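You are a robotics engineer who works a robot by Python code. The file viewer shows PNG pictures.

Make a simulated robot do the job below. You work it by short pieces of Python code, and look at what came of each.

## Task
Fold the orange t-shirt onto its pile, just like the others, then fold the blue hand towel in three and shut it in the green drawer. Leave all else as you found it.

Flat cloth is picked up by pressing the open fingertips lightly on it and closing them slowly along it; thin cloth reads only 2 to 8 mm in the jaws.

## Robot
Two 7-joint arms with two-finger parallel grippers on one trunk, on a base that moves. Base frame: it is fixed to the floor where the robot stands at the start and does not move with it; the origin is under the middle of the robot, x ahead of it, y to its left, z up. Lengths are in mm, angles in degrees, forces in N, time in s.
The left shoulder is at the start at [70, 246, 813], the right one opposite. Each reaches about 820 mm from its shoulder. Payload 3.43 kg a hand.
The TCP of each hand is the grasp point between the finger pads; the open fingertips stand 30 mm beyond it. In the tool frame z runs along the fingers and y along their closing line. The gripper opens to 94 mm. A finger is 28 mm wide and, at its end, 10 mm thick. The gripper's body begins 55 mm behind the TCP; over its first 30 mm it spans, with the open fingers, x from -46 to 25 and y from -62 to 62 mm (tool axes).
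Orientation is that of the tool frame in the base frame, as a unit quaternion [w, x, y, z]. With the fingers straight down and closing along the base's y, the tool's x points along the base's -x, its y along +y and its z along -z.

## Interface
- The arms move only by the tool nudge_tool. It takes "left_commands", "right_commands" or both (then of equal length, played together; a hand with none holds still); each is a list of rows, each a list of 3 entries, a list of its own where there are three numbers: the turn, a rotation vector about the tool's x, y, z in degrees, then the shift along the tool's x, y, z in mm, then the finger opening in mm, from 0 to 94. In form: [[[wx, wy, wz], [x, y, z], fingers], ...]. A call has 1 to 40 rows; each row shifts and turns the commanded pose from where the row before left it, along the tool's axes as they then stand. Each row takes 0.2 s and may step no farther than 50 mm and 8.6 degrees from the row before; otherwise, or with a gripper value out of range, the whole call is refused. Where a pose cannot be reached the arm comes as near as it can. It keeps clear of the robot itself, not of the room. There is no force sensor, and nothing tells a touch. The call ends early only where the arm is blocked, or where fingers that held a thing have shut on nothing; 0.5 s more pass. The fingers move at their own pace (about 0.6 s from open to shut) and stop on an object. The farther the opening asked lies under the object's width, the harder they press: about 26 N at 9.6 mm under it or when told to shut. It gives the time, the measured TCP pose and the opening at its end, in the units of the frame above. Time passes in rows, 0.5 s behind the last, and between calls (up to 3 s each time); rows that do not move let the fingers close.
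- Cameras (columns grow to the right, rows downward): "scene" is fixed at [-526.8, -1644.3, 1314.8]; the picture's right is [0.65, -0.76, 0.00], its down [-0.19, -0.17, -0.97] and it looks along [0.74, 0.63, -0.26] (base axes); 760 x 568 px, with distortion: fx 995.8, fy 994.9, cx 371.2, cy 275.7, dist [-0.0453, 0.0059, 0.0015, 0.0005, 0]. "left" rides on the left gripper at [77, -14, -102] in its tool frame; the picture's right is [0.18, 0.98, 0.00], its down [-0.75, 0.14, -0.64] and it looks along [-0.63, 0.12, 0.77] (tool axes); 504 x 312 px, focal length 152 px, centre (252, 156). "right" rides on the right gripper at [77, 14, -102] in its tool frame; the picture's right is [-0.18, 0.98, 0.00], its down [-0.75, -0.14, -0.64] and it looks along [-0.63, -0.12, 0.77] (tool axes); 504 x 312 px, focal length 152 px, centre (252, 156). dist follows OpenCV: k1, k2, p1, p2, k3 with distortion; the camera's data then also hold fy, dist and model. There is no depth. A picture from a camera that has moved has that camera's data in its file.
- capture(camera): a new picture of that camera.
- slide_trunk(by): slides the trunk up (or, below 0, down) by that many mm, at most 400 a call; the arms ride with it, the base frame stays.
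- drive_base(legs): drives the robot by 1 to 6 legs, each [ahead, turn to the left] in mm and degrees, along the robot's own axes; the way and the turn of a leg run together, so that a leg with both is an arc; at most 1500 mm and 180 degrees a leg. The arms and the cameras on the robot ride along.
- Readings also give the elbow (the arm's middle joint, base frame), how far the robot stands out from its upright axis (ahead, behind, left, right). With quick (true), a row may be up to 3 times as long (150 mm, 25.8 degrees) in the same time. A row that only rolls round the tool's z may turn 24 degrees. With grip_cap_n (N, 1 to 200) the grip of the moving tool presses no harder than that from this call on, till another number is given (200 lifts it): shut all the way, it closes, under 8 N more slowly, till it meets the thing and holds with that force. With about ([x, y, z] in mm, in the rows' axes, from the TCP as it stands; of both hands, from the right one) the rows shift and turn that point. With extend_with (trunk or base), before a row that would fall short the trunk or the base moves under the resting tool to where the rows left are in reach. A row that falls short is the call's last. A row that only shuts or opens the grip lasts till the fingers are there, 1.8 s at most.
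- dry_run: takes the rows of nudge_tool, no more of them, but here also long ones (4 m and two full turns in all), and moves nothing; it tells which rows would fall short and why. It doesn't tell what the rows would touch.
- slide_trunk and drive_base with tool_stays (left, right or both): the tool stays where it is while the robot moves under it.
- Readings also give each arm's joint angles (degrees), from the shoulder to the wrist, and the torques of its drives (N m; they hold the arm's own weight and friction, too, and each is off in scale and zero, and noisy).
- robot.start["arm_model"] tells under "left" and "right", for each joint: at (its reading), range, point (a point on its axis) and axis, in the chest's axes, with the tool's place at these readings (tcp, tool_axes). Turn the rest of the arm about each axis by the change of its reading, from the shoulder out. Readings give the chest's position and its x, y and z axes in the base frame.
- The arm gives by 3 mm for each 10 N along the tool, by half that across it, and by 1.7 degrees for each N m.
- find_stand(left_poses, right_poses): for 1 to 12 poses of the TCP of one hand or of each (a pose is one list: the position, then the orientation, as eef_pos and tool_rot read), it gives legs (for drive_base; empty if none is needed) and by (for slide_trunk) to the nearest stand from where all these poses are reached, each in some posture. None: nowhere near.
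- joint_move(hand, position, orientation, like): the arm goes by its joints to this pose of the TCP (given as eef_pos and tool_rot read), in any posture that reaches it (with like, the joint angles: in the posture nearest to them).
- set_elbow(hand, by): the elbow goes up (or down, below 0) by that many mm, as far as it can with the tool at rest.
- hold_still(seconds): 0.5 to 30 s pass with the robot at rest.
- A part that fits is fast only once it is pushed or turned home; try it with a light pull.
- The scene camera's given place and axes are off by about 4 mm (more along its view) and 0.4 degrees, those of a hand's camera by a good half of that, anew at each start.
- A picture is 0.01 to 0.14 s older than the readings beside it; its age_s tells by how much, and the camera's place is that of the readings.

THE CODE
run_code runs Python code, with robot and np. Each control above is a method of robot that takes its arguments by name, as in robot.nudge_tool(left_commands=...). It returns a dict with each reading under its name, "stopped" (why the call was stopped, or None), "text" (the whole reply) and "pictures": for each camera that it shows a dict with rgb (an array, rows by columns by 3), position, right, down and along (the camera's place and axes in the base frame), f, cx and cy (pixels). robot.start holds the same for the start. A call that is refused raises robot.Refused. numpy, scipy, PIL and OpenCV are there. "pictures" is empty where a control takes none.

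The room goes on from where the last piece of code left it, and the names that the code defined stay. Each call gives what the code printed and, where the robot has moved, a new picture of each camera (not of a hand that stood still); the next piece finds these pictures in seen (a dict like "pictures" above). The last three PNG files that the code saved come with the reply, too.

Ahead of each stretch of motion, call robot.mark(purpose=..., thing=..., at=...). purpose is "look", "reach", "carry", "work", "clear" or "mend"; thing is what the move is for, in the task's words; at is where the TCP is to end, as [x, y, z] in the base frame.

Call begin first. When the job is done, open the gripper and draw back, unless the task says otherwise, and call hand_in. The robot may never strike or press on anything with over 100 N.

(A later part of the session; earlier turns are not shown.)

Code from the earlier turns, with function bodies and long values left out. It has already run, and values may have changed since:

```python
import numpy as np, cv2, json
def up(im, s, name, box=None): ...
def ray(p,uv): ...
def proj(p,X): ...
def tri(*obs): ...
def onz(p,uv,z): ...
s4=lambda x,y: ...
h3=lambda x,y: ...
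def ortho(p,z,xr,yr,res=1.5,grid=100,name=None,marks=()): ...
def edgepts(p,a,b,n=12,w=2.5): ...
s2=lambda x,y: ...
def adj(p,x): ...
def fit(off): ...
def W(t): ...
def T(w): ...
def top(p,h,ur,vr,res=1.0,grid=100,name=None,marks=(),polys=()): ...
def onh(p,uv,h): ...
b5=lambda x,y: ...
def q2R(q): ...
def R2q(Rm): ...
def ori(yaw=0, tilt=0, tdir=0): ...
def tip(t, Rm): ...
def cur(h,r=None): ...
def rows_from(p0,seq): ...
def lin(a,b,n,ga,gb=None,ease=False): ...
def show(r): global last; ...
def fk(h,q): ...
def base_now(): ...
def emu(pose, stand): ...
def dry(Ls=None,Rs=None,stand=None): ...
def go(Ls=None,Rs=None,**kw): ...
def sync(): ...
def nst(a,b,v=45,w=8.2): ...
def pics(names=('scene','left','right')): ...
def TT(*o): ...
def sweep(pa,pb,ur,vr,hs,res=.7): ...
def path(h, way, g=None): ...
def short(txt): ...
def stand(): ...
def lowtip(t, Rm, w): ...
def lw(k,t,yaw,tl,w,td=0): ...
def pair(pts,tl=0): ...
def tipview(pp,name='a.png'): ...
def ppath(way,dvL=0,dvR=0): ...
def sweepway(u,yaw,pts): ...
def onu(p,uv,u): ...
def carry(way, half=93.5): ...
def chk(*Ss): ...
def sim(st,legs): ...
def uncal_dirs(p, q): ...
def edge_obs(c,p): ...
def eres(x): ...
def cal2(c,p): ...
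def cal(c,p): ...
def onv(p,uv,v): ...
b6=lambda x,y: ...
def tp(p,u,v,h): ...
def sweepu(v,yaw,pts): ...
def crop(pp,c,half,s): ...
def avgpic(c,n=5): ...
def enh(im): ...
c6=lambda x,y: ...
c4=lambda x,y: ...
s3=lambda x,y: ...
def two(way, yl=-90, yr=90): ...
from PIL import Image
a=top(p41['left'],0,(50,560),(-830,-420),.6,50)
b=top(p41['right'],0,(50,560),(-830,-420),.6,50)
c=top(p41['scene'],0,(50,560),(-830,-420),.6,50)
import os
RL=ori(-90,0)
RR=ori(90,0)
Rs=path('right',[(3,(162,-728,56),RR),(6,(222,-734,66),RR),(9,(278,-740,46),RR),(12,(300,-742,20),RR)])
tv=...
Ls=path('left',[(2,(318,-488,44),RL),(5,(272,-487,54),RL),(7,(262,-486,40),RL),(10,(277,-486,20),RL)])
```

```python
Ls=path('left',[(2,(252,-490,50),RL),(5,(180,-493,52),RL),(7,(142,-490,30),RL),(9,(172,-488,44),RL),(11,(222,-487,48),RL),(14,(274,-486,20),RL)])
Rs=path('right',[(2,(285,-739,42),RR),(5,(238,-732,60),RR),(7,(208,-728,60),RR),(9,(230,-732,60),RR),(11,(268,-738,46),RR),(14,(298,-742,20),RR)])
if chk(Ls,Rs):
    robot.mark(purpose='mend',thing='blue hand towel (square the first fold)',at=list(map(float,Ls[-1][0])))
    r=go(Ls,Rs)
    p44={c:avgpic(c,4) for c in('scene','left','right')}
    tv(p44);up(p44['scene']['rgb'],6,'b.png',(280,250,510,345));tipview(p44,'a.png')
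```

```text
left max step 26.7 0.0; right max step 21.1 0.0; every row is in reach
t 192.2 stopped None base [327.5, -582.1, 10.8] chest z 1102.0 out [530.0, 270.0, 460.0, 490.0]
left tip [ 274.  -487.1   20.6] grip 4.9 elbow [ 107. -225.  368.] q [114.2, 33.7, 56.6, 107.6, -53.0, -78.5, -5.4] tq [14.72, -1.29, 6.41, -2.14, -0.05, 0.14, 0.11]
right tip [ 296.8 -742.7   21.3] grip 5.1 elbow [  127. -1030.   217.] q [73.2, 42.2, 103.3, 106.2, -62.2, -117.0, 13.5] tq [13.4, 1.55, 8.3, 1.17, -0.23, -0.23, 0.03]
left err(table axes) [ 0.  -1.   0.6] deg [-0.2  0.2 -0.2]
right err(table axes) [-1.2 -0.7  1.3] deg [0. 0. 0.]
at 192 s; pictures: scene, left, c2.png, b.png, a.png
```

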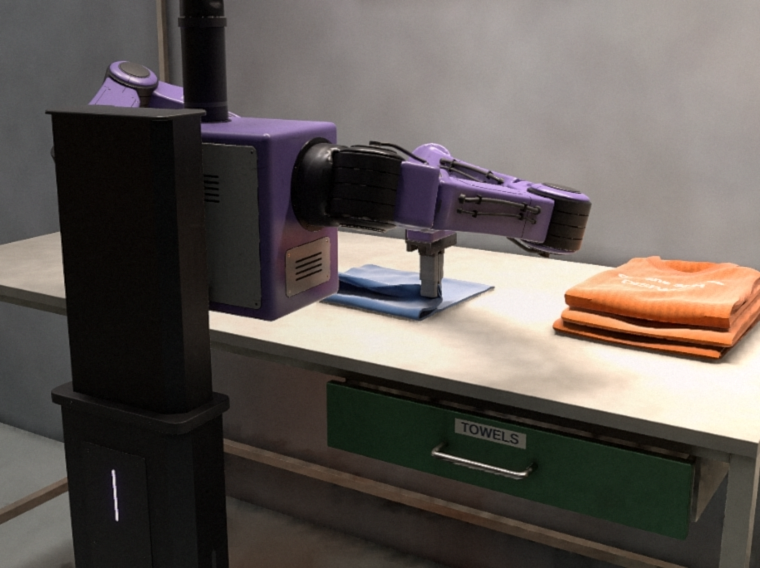

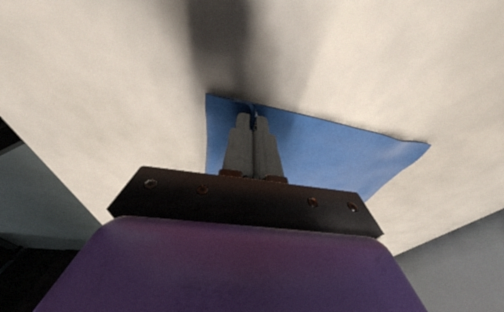

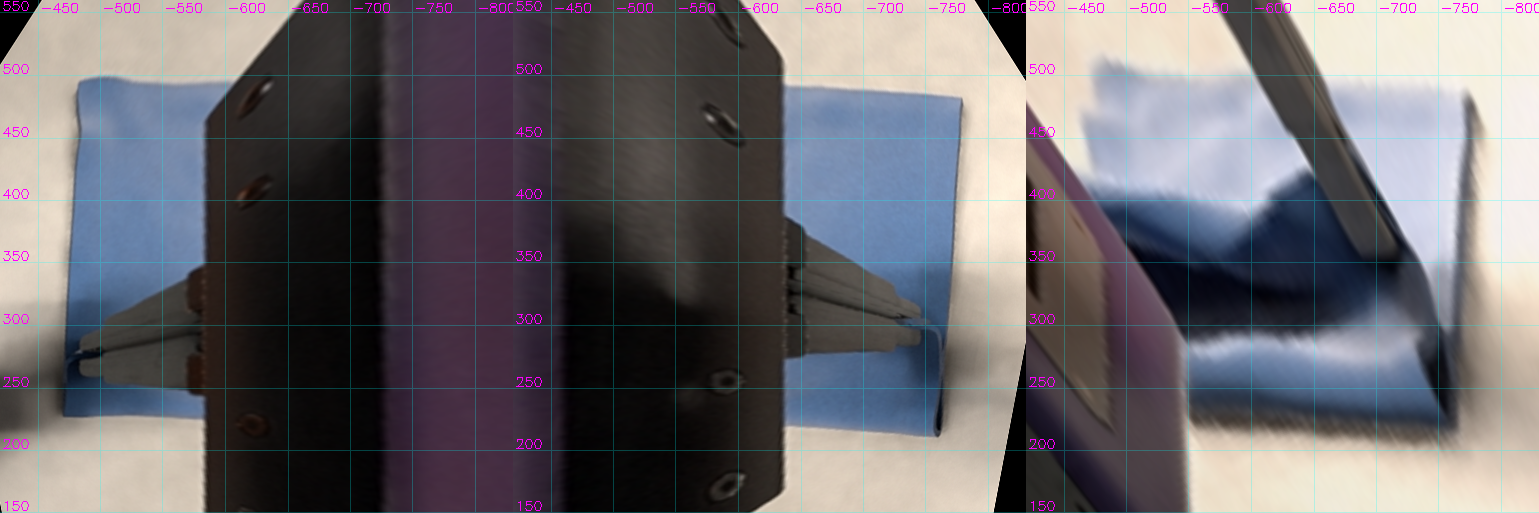

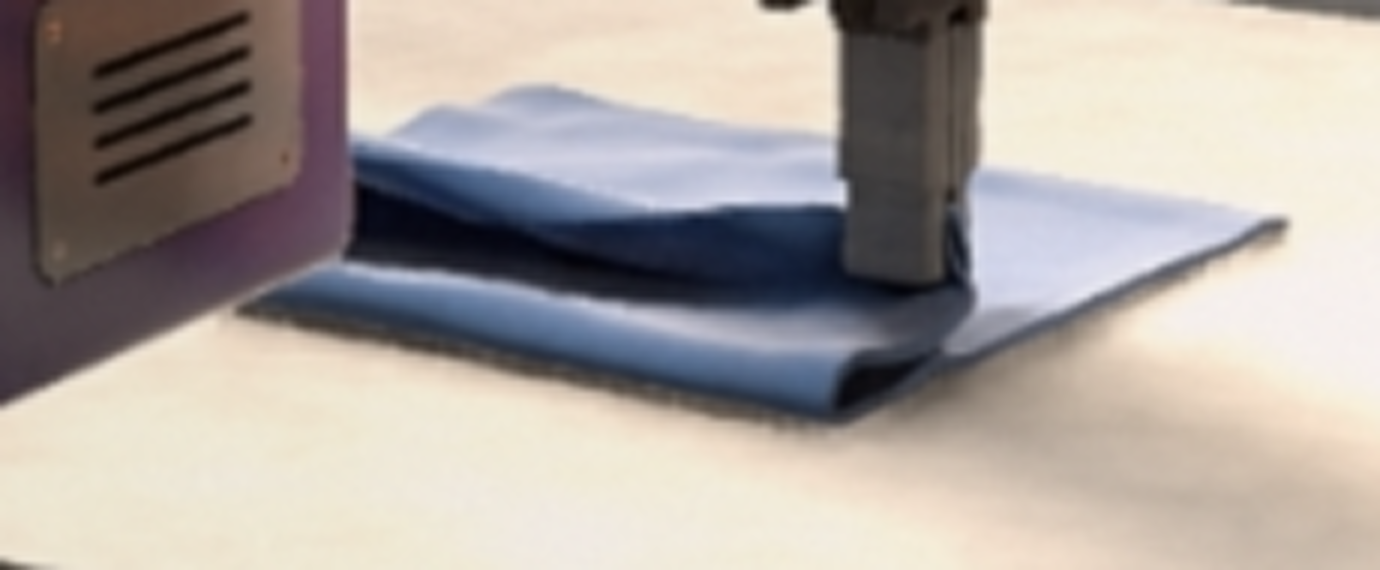

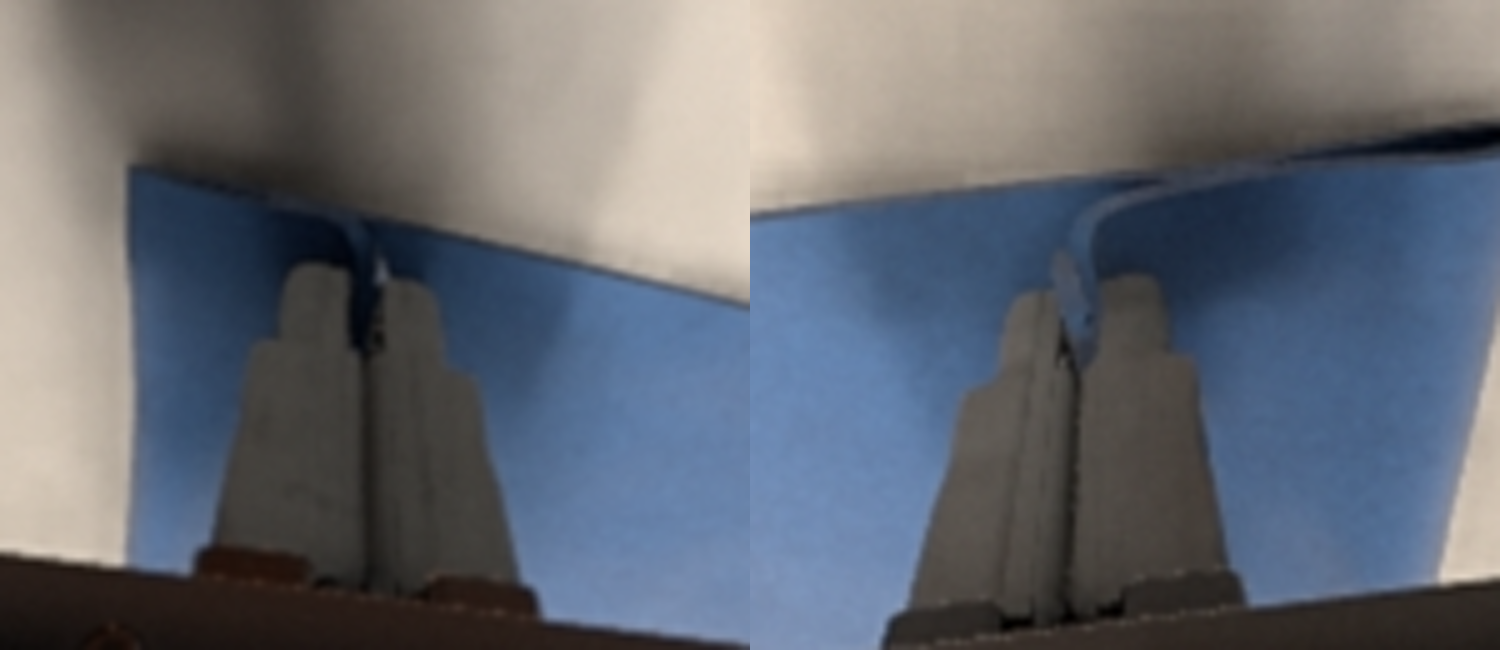

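```python
Ls=path('left',sweepu(-486,-90,[(4,270,16,28,0),(8,280,12,30,48)]))
Rs=path('right',sweepu(-742,90,[(4,293,16,28,0),(8,303,12,30,48)]))
if chk(Ls,Rs):
    robot.mark(purpose='work',thing='blue hand towel (lay the folded edge down)',at=list(map(float,Ls[-1][0])))
    r=go(Ls,Rs)
    p45={c:avgpic(c,4) for c in('scene','left','right')}
    tv(p45);up(p45['scene']['rgb'],6,'b.png',(280,250,510,345));tipview(p45,'a.png')
```

```text
left max step 11.3 7.0; right max step 11.4 7.0; every row is in reach
t 194.5 stopped None base [327.5, -582.1, 10.8] chest z 1101.6 out [540.0, 270.0, 480.0, 510.0]
left tip [ 305.7 -486.9   29. ] grip 48.1 elbow [  92. -213.  383.] q [119.5, 36.3, 50.2, 124.3, -97.2, -66.9, 21.6] tq [13.56, -1.74, 6.32, -1.3, -0.38, 0.07, 0.2]
right tip [ 327.2 -742.6   29.5] grip 48.3 elbow [  100. -1056.   197.] q [65.8, 48.2, 104.7, 123.0, -100.8, -105.5, 17.0] tq [11.62, 0.22, 7.67, 1.68, -0.6, -0.12, 0.05]
left err(table axes) [ 0.7 -1.   0.1] deg [ 0.1  0.3 -0.1]
right err(table axes) [-0.8 -0.5  0.5] deg [-0.1  0.2 -0.1]
at 195 s; pictures: scene, right, left, c2.png, b.png, a.png
```

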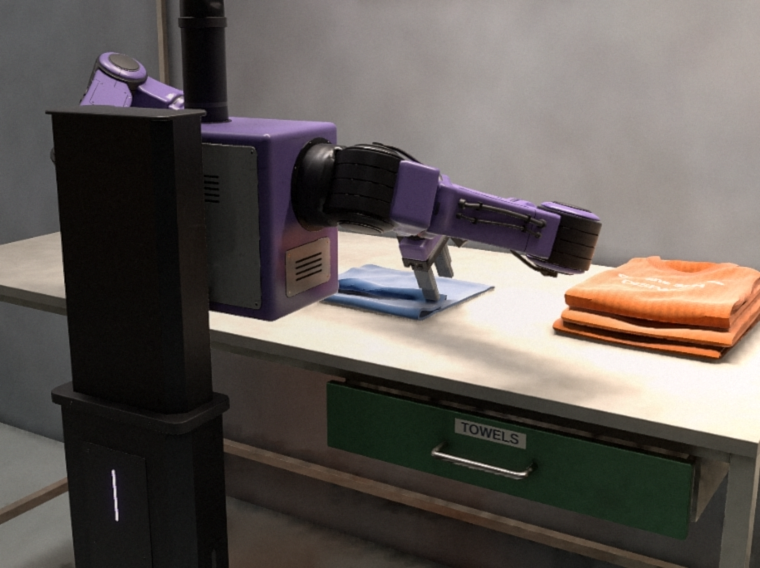

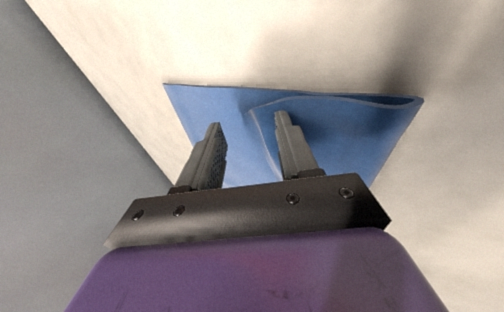

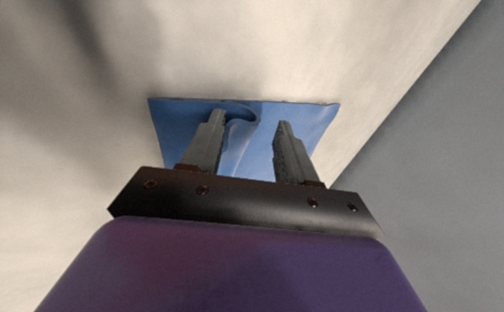

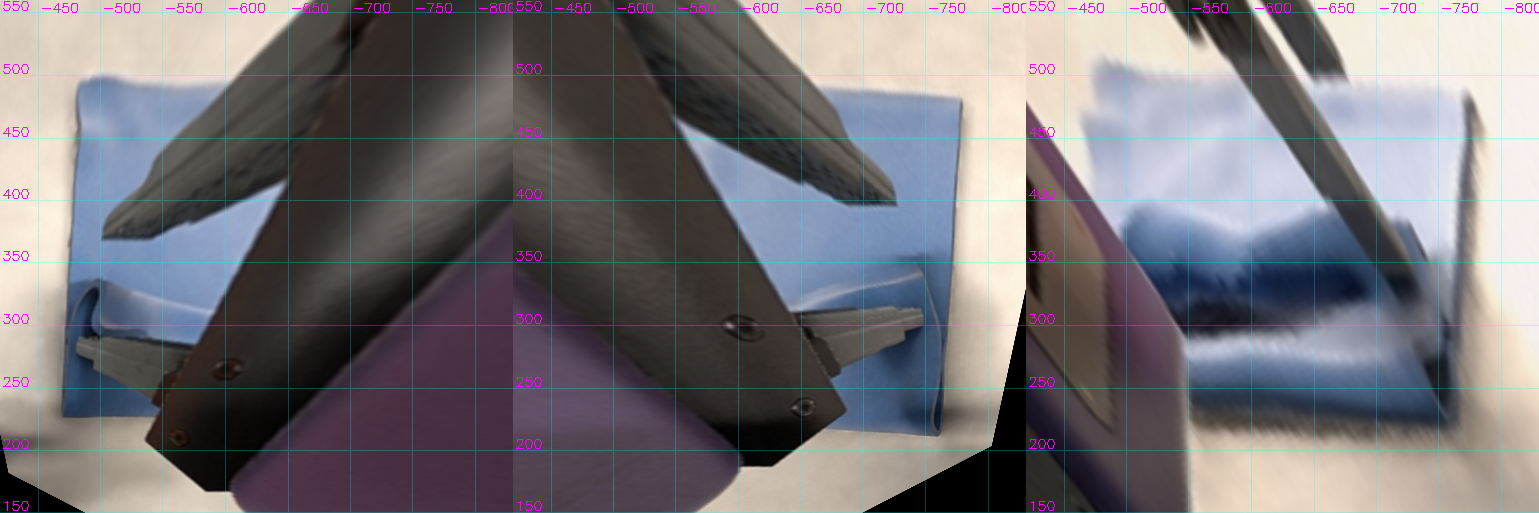

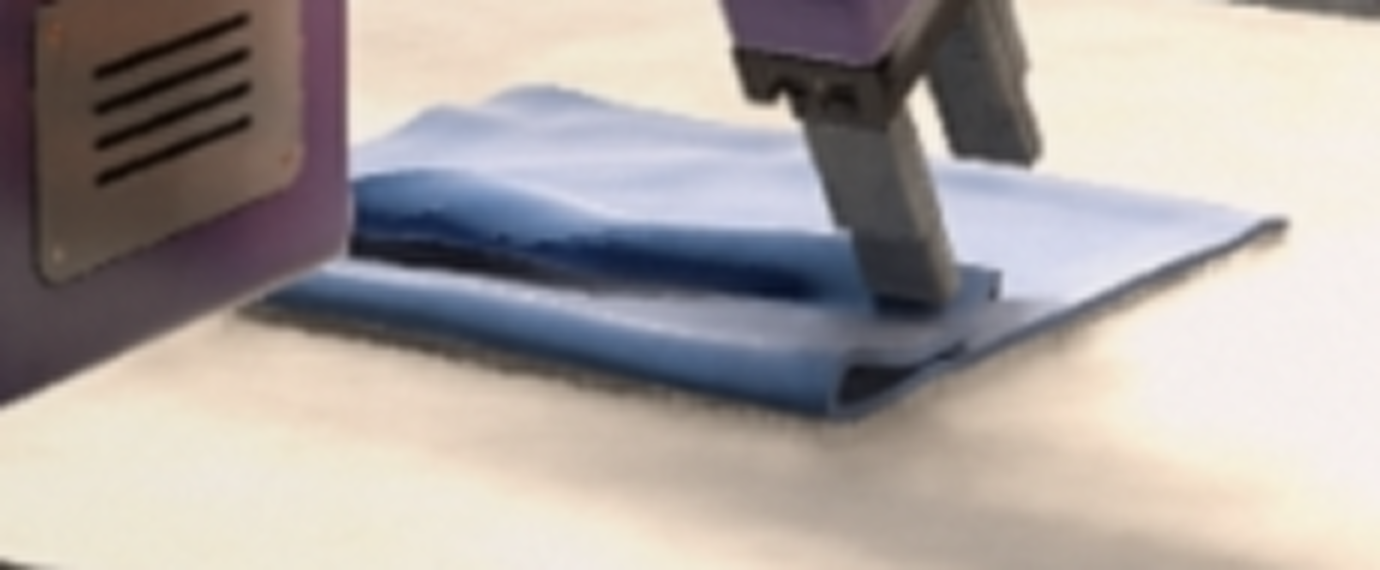

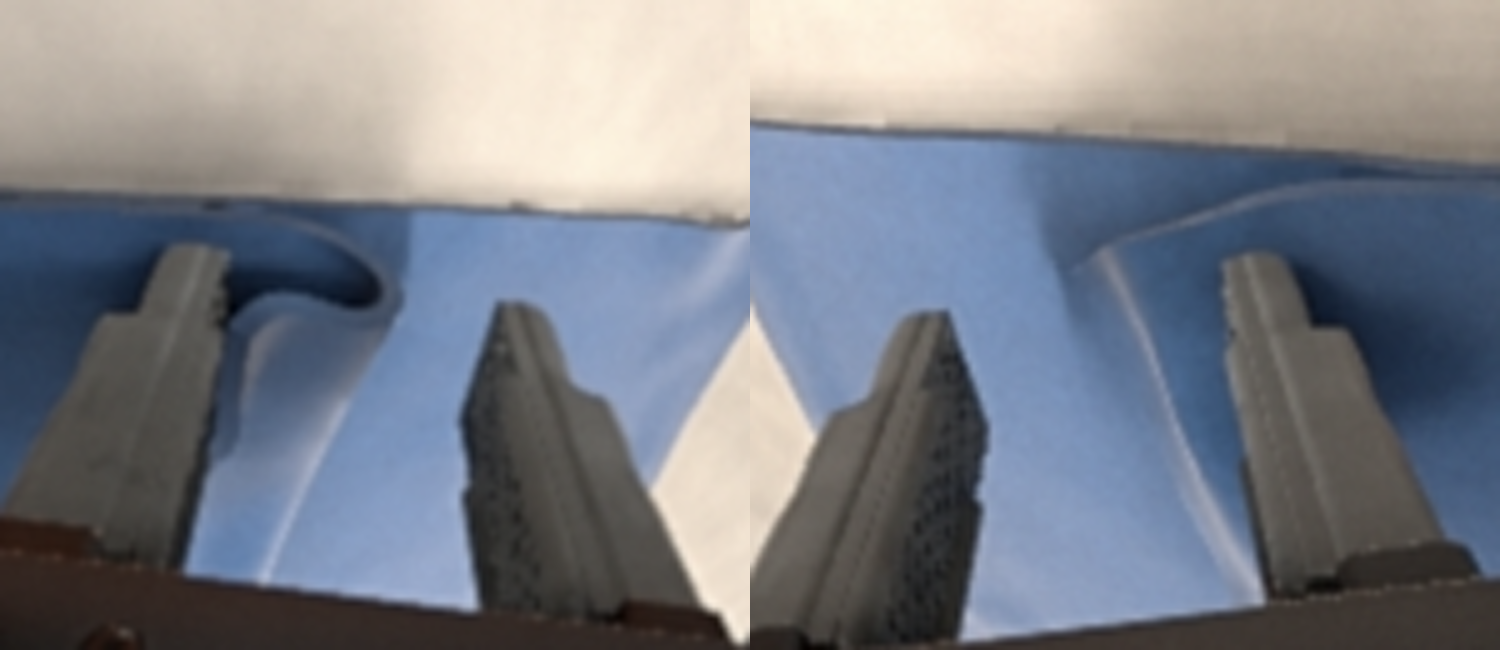

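```python
Ls=path('left',sweepu(-490,-90,[(2,292,6,30,48),(5,335,5,28,48),(8,385,5,22,48),(11,425,32,14,48)]))
Rs=path('right',sweepu(-745,90,[(2,311,6,30,48),(5,340,5,28,48),(8,378,5,22,48),(11,415,32,14,48)]))
if chk(Ls,Rs):
    robot.mark(purpose='work',thing='blue hand towel (stroke the folded edge flat)',at=list(map(float,Ls[-1][0])))
    r=go(Ls,Rs)
    p46={c:avgpic(c,4) for c in('scene','left','right')}
    tv(p46);up(p46['scene']['rgb'],6,'b.png',(280,250,510,345))
    Image.fromarray(np.hstack([cv2.resize(p46[c]['rgb'][40:200,120:390].copy(),None,fx=2.8,fy=2.8,interpolation=cv2.INTER_CUBIC) for c in('left','right')])).save('a.png')
```

```text
left max step 18.8 2.7; right max step 18.1 2.7; every row is in reach
t 197.4 stopped None base [327.5, -582.1, 10.8] chest z 1101.5 out [680.0, 270.0, 400.0, 450.0]
left tip [ 453.4 -490.9   39.8] grip 48.1 elbow [ 146. -291.  337.] q [105.1, 19.8, 61.8, 71.7, -57.7, -75.5, -22.0] tq [19.31, -1.22, 6.62, -2.97, -0.13, 0.34, 0.18]
right tip [ 441.7 -745.4   40.7] grip 48.3 elbow [ 154. -981.  214.] q [74.0, 30.9, 108.9, 81.9, -81.0, -108.5, -5.9] tq [17.14, -0.43, 8.13, 1.69, -0.26, 0.12, -0.02]
left err(table axes) [ 0.5 -1.  -0.3] deg [0.1 0.4 0.1]
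right err(table axes) [-1.3 -0.4  0.5] deg [-0.   0.2 -0.1]
at 198 s; pictures: scene, right, left, c2.png, b.png, a.png
```

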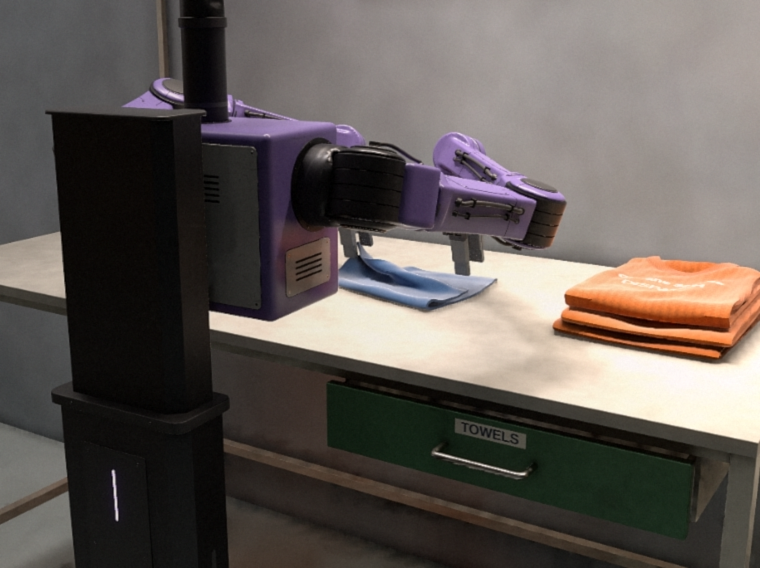

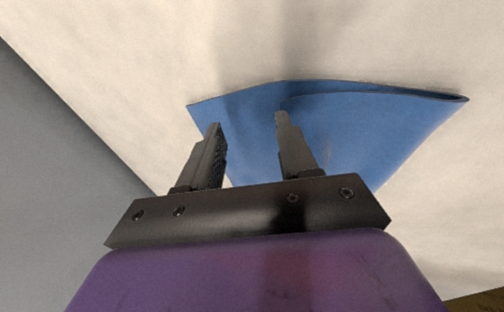

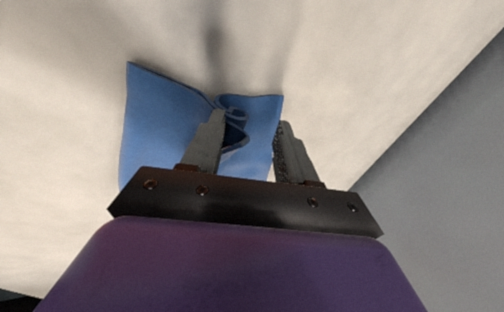

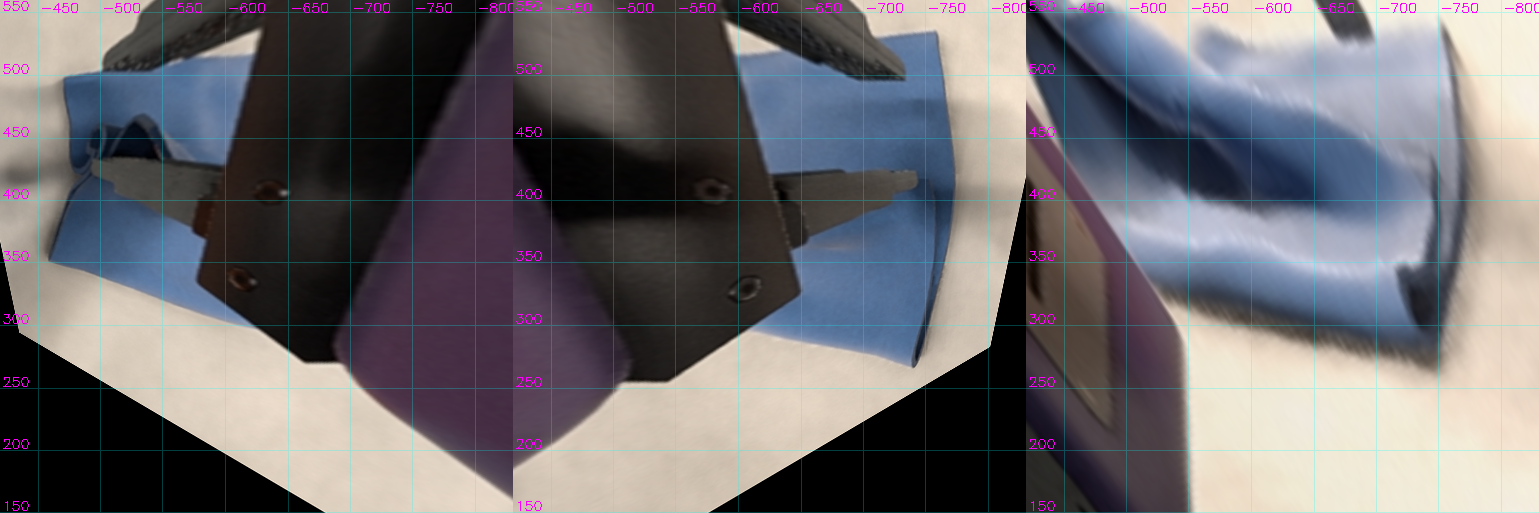

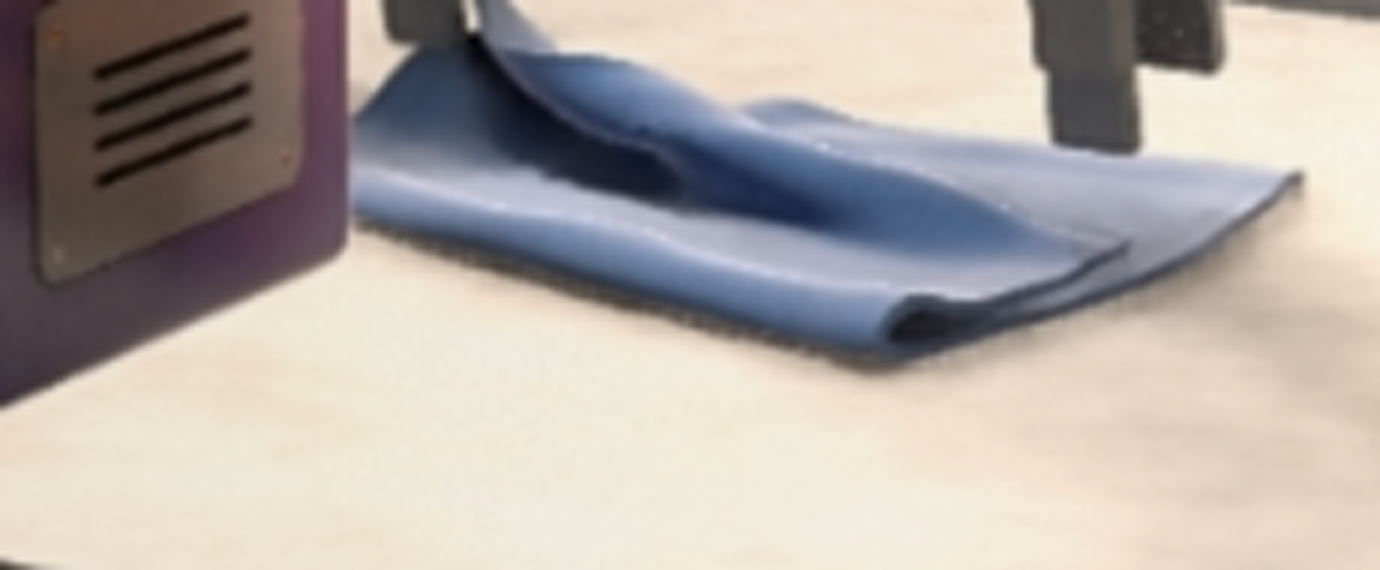

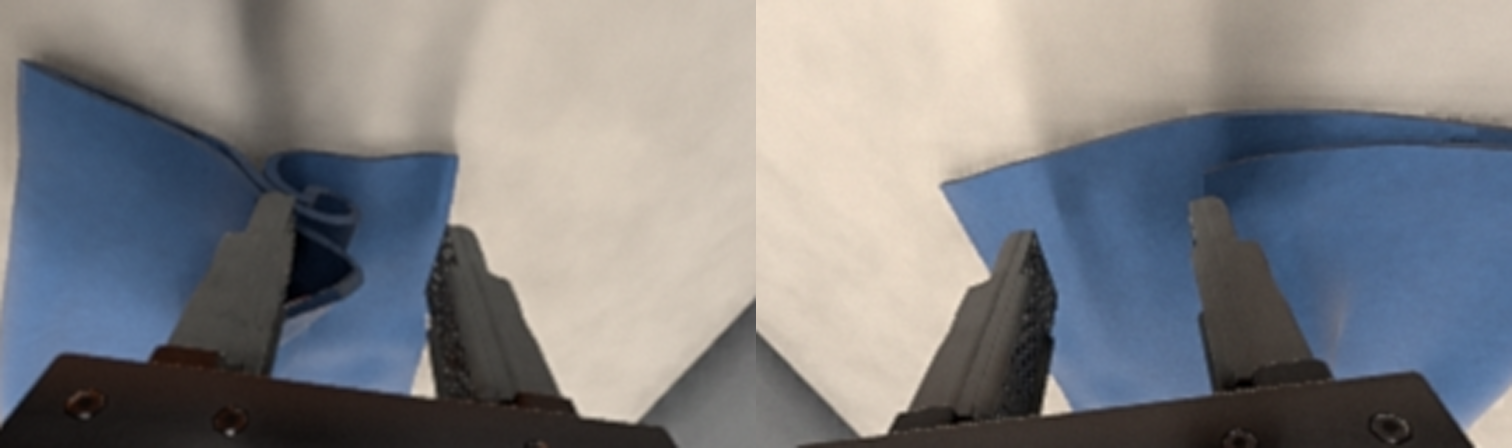

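```python
p47={c:avgpic(c,10) for c in('scene','left','right')}
def gam(im,g=.6): return (255*(im/255.)**g).astype(np.uint8)
up(gam(p47['left']['rgb']),10,'a.png',(180,75,310,185))
up(gam(p47['scene']['rgb'],.8),12,'b.png',(325,215,435,305))
```

```text
at 198 s; pictures: a.png, b.png
```

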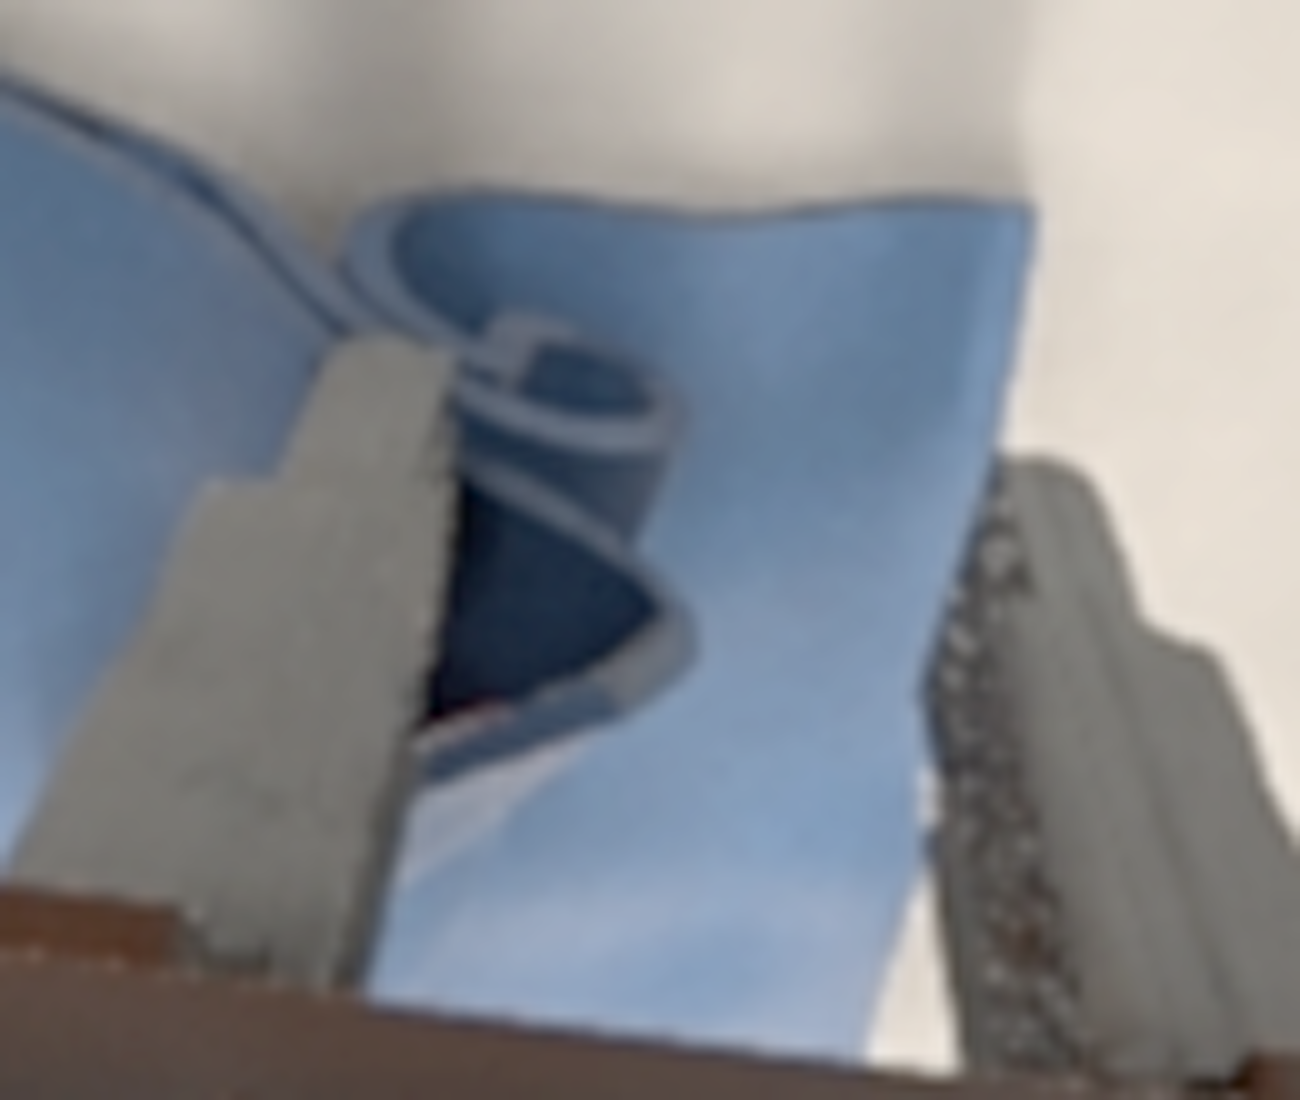

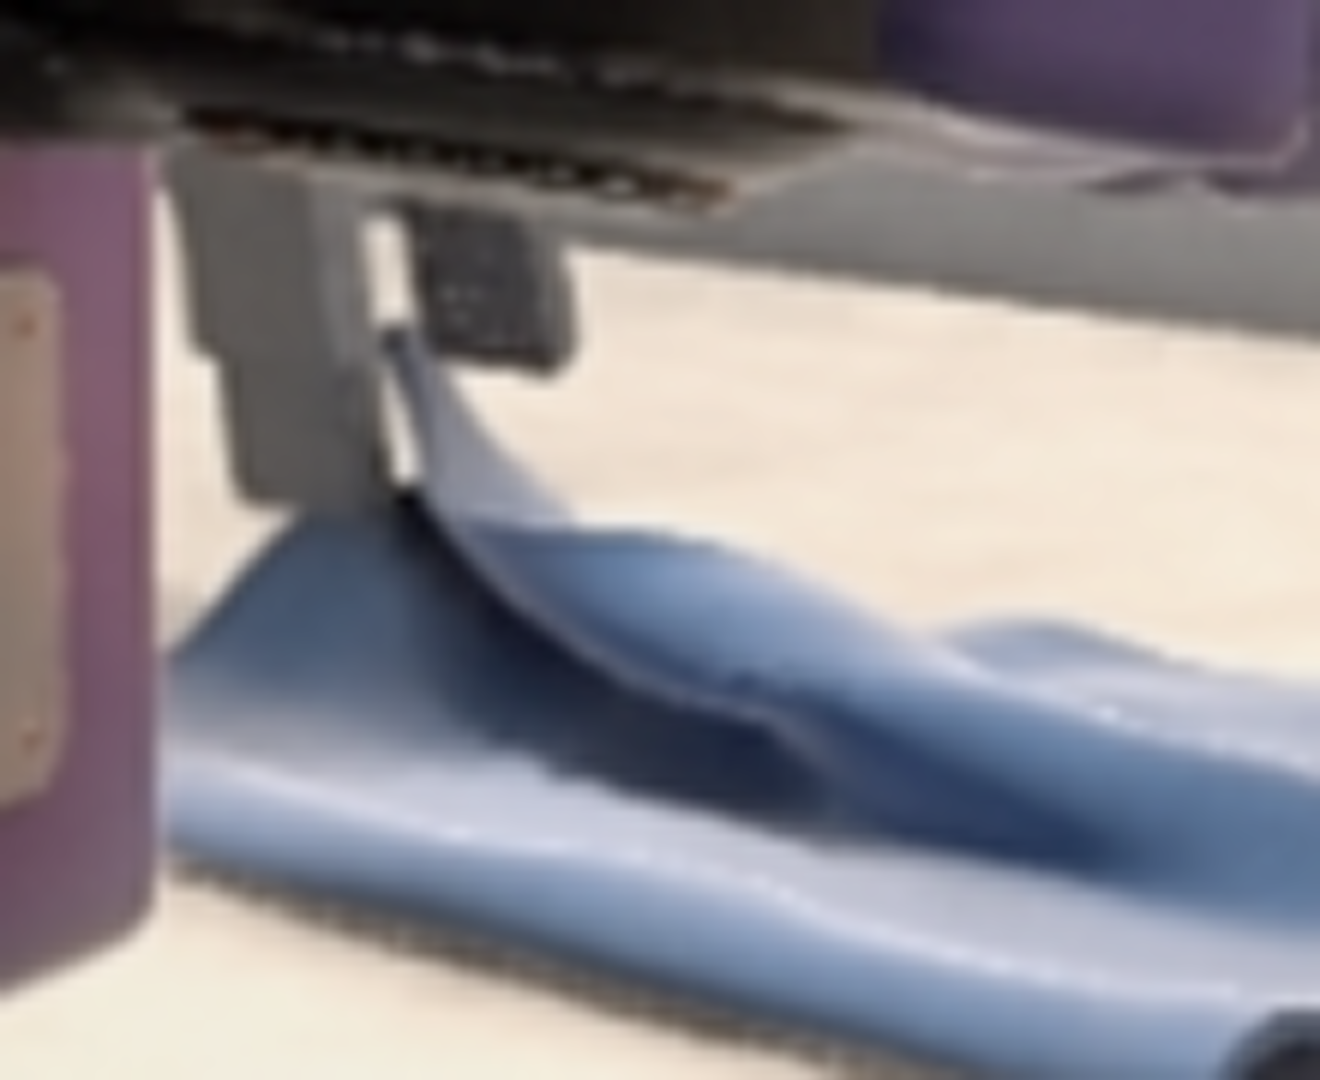

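```python
Ls=path('left',[(2,(462,-491,58),ori(-90,10),48),(5,(482,-491,80),ori(-90,5),40)])
Rs=path('right',[(2,(452,-742,54),ori(90,10),48),(5,(480,-738,72),ori(90,5),40)])
if chk(Ls,Rs):
    robot.mark(purpose='mend',thing='blue hand towel (lift clear of the pleat, toward the far corners)',at=list(map(float,Ls[-1][0])))
    r=go(Ls,Rs)
    r=robot.drive_base(legs=[[100,0]],tool_stays='both');show(r);sync();print(stand())
    p48={c:avgpic(c,4) for c in('scene','left','right')}
    tv(p48,ur=(220,630));up(p48['scene']['rgb'],6,'b.png',(300,230,530,325))
    def hv(p,name='a.png',box=(120,40,390,200)):
        s=756/(box[2]-box[0])
        Image.fromarray(np.hstack([cv2.resize(p[c]['rgb'][box[1]:box[3],box[0]:box[2]].copy(),None,fx=s,fy=s,interpolation=cv2.INTER_CUBIC) for c in('left','right')])).save(name)
    hv(p48)
```

```text
left max step 10.9 2.0; right max step 13.6 2.0; every row is in reach
t 199.7 stopped None base [327.5, -582.1, 10.8] chest z 1101.5 out [720.0, 270.0, 340.0, 380.0]
left tip [ 482.9 -491.7   79.4] grip 40.0 elbow [ 160. -352.  323.] q [101.4, 7.5, 66.1, 42.8, -39.3, -95.4, -31.4] tq [21.26, -0.21, 4.38, -2.66, -0.02, 0.32, 0.18]
right tip [ 478.8 -738.5   72.2] grip 40.2 elbow [ 178. -917.  248.] q [82.2, 17.7, 108.6, 55.2, -69.6, -116.6, -13.9] tq [18.57, -0.02, 6.38, 2.4, -0.11, 0.05, 0.06]
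left err(table axes) [ 1.  -0.7 -0.6] deg [-0.   0.3  0.3]
right err(table axes) [-1.2 -0.4  0.2] deg [-0.1  0.1 -0.1]
t 202.4 stopped None base [424.0, -563.9, 10.5] chest z 1102.3 out [620.0, 270.0, 420.0, 460.0]
left tip [ 478.9 -491.6   79.9] grip 40.0 elbow [ 225. -264.  371.] q [112.6, 24.5, 62.1, 83.6, -45.5, -86.2, -15.0] tq [18.2, -0.44, 7.01, -2.7, 0.08, 0.25, 0.17]
right tip [ 475.8 -738.7   72.8] grip 40.2 elbow [ 247. -994.  238.] q [79.0, 34.7, 106.5, 90.3, -62.3, -120.2, 6.2] tq [16.4, 0.52, 8.17, 1.23, -0.07, -0.04, 0.05]
(np.float64(-89.5), np.float64(-619.0), np.float64(2.2), 1102.3)
at 202 s; pictures: scene, right, left, c2.png, b.png, a.png
```

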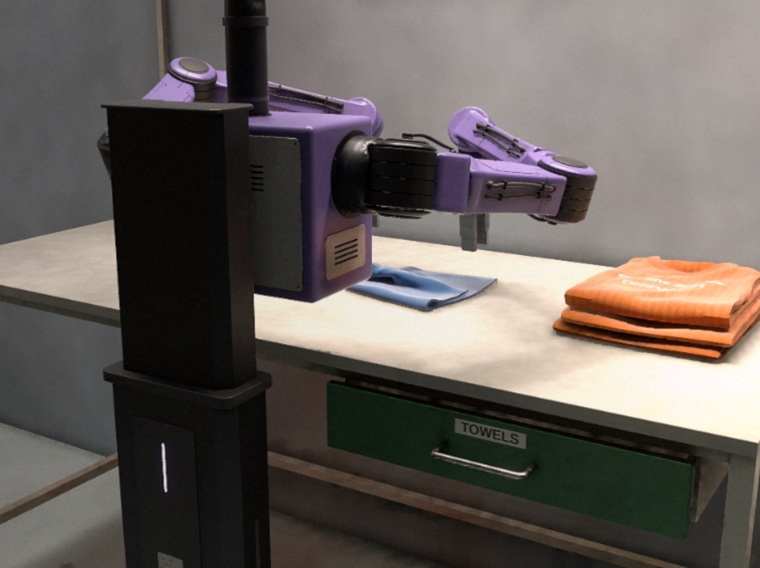

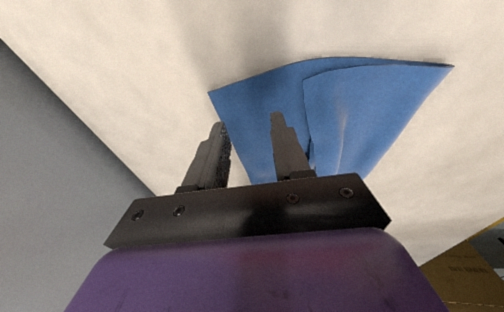

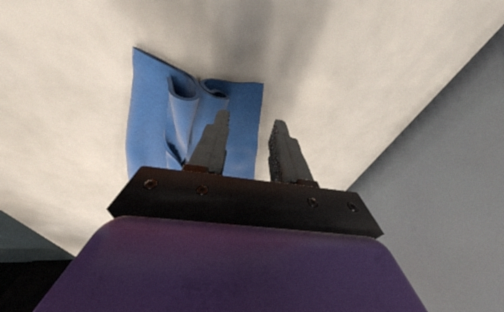

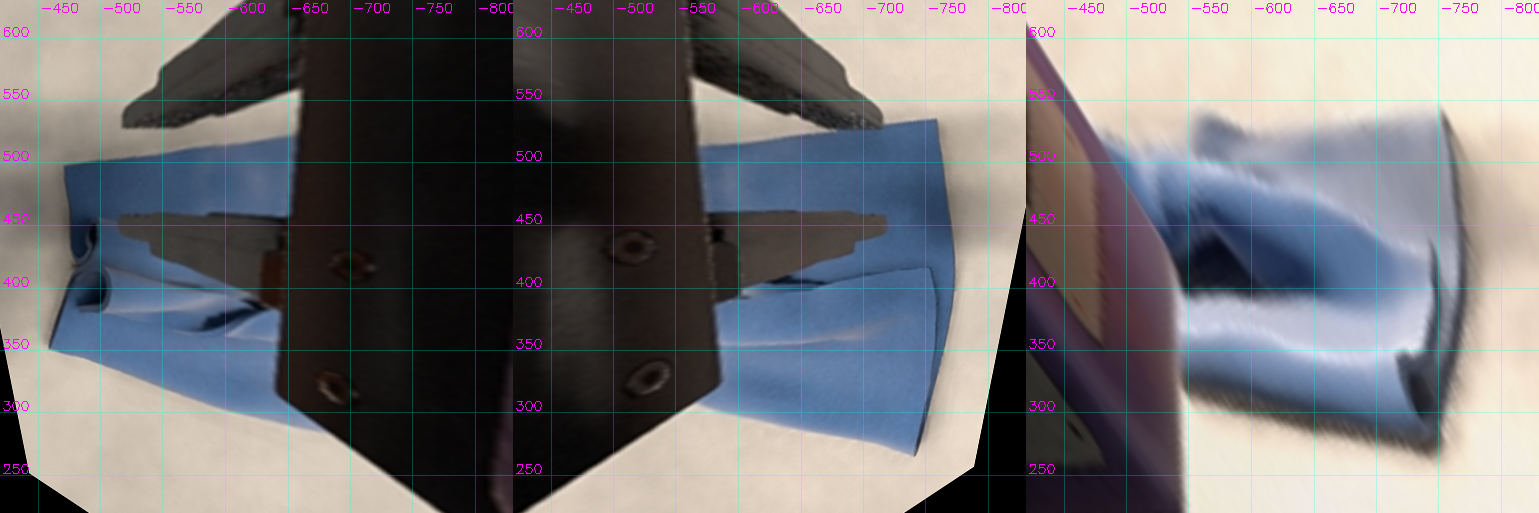

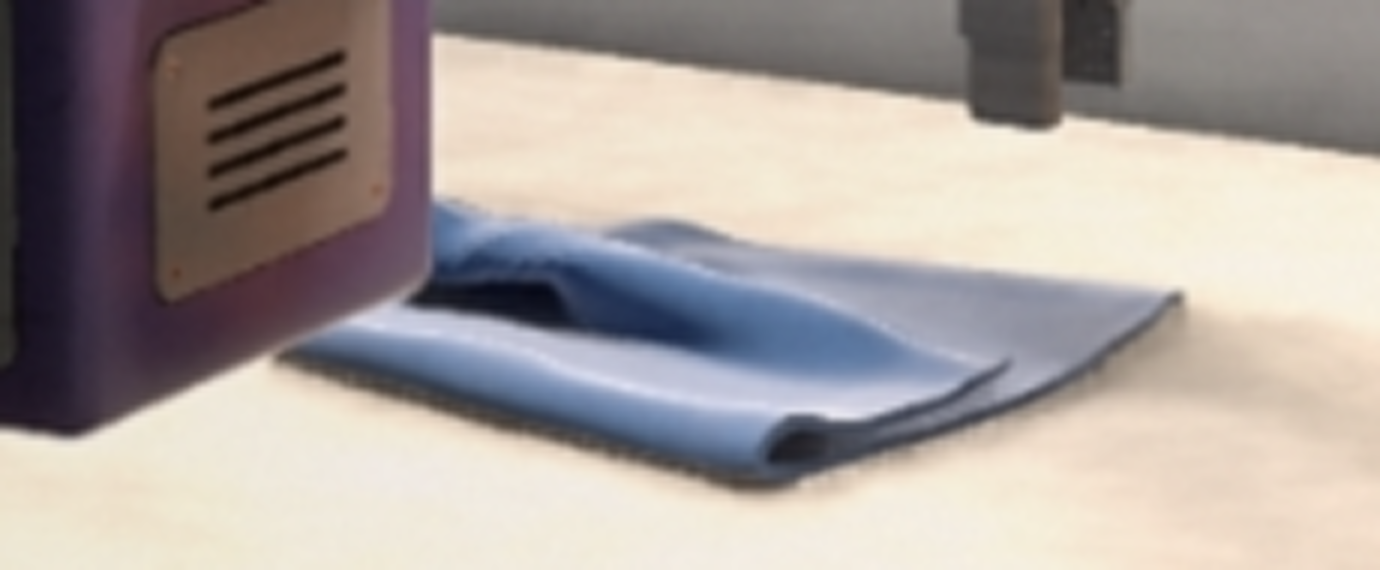

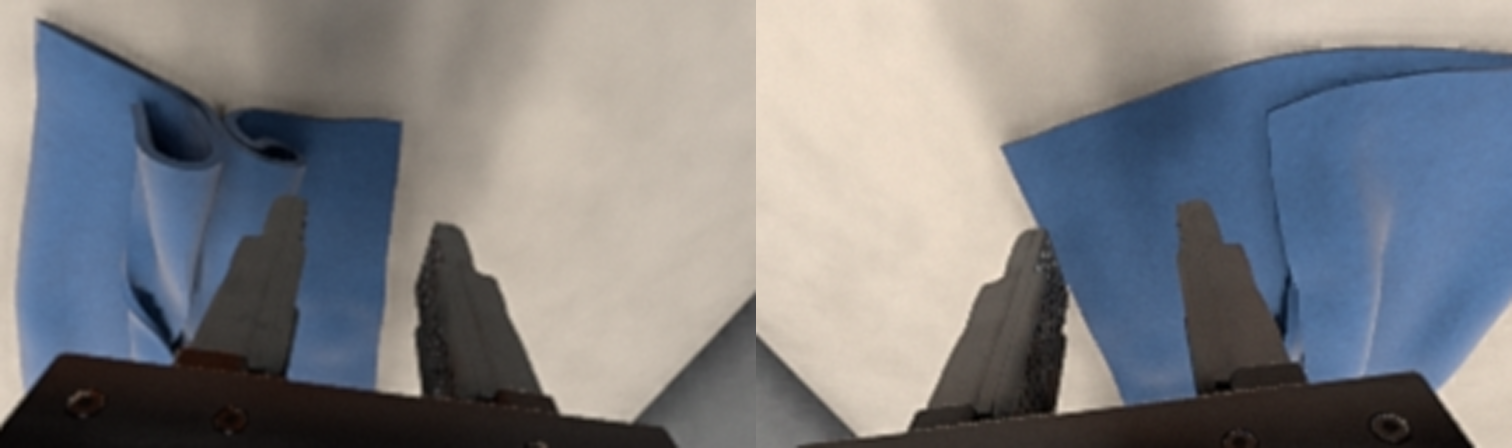

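```python
def rot2(p,c,a):
    a=np.radians(a);d=np.array(p[:2],float)-c;return np.array(c)+[d[0]*np.cos(a)-d[1]*np.sin(a),d[0]*np.sin(a)+d[1]*np.cos(a)]
c0=np.array([410,-772.]);P0=(470,-491)
way=[lw(3,(*P0,26),-90,3,0),lw(6,(*P0,-1.5),-90,3,0),lw(7,(*P0,-2),-90,3,0)]
for k,a_,tl in((9,-4,5),(12,-13,10),(15,-22,15),(17,-25,17)):
    way.append(lw(k,(*rot2(P0,c0,a_),-2),-90+a_*.8,tl,0,a_*.8))
e=rot2(P0,c0,-25)
way+=[lw(19,(*e,22),-109,15,0,-19),lw(24,(470,-505,70),-106,6,0,-16)]
Ls=path('left',way)
if chk(Ls,None):
    robot.mark(purpose='mend',thing='blue hand towel (draw the pleat out)',at=list(map(float,Ls[16][0])))
    r=go(Ls,None)
    p49={c:avgpic(c,4) for c in('scene','left','right')}
    tv(p49,ur=(220,660),vr=(-850,-440));up(p49['scene']['rgb'],6,'b.png',(320,230,550,325));hv(p49)
```

```text
left max step 38.4 2.9; every row is in reach
t 207.9 stopped None base [424.0, -564.0, 10.5] chest z 1102.6 out [620.0, 270.0, 420.0, 460.0]
left tip [ 479.9 -508.6   70.8] grip 0.0 elbow [ 230. -263.  356.] q [108.8, 24.8, 66.3, 84.2, -50.1, -85.5, -29.1] tq [17.72, -0.37, 7.47, -2.54, 0.04, 0.18, 0.2]
right tip [ 476.5 -739.    72.3] grip 40.2 elbow [ 247. -994.  238.] q [79.0, 34.7, 106.5, 90.2, -62.4, -120.2, 6.2] tq [15.55, 0.03, 8.37, 1.19, -0.13, 0.0, 0.04]
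left err(table axes) [ 0.2 -0.9 -0.3] deg [ 0.1 -0.3 -0.3]
at 208 s; pictures: scene, left, c2.png, b.png, a.png
```

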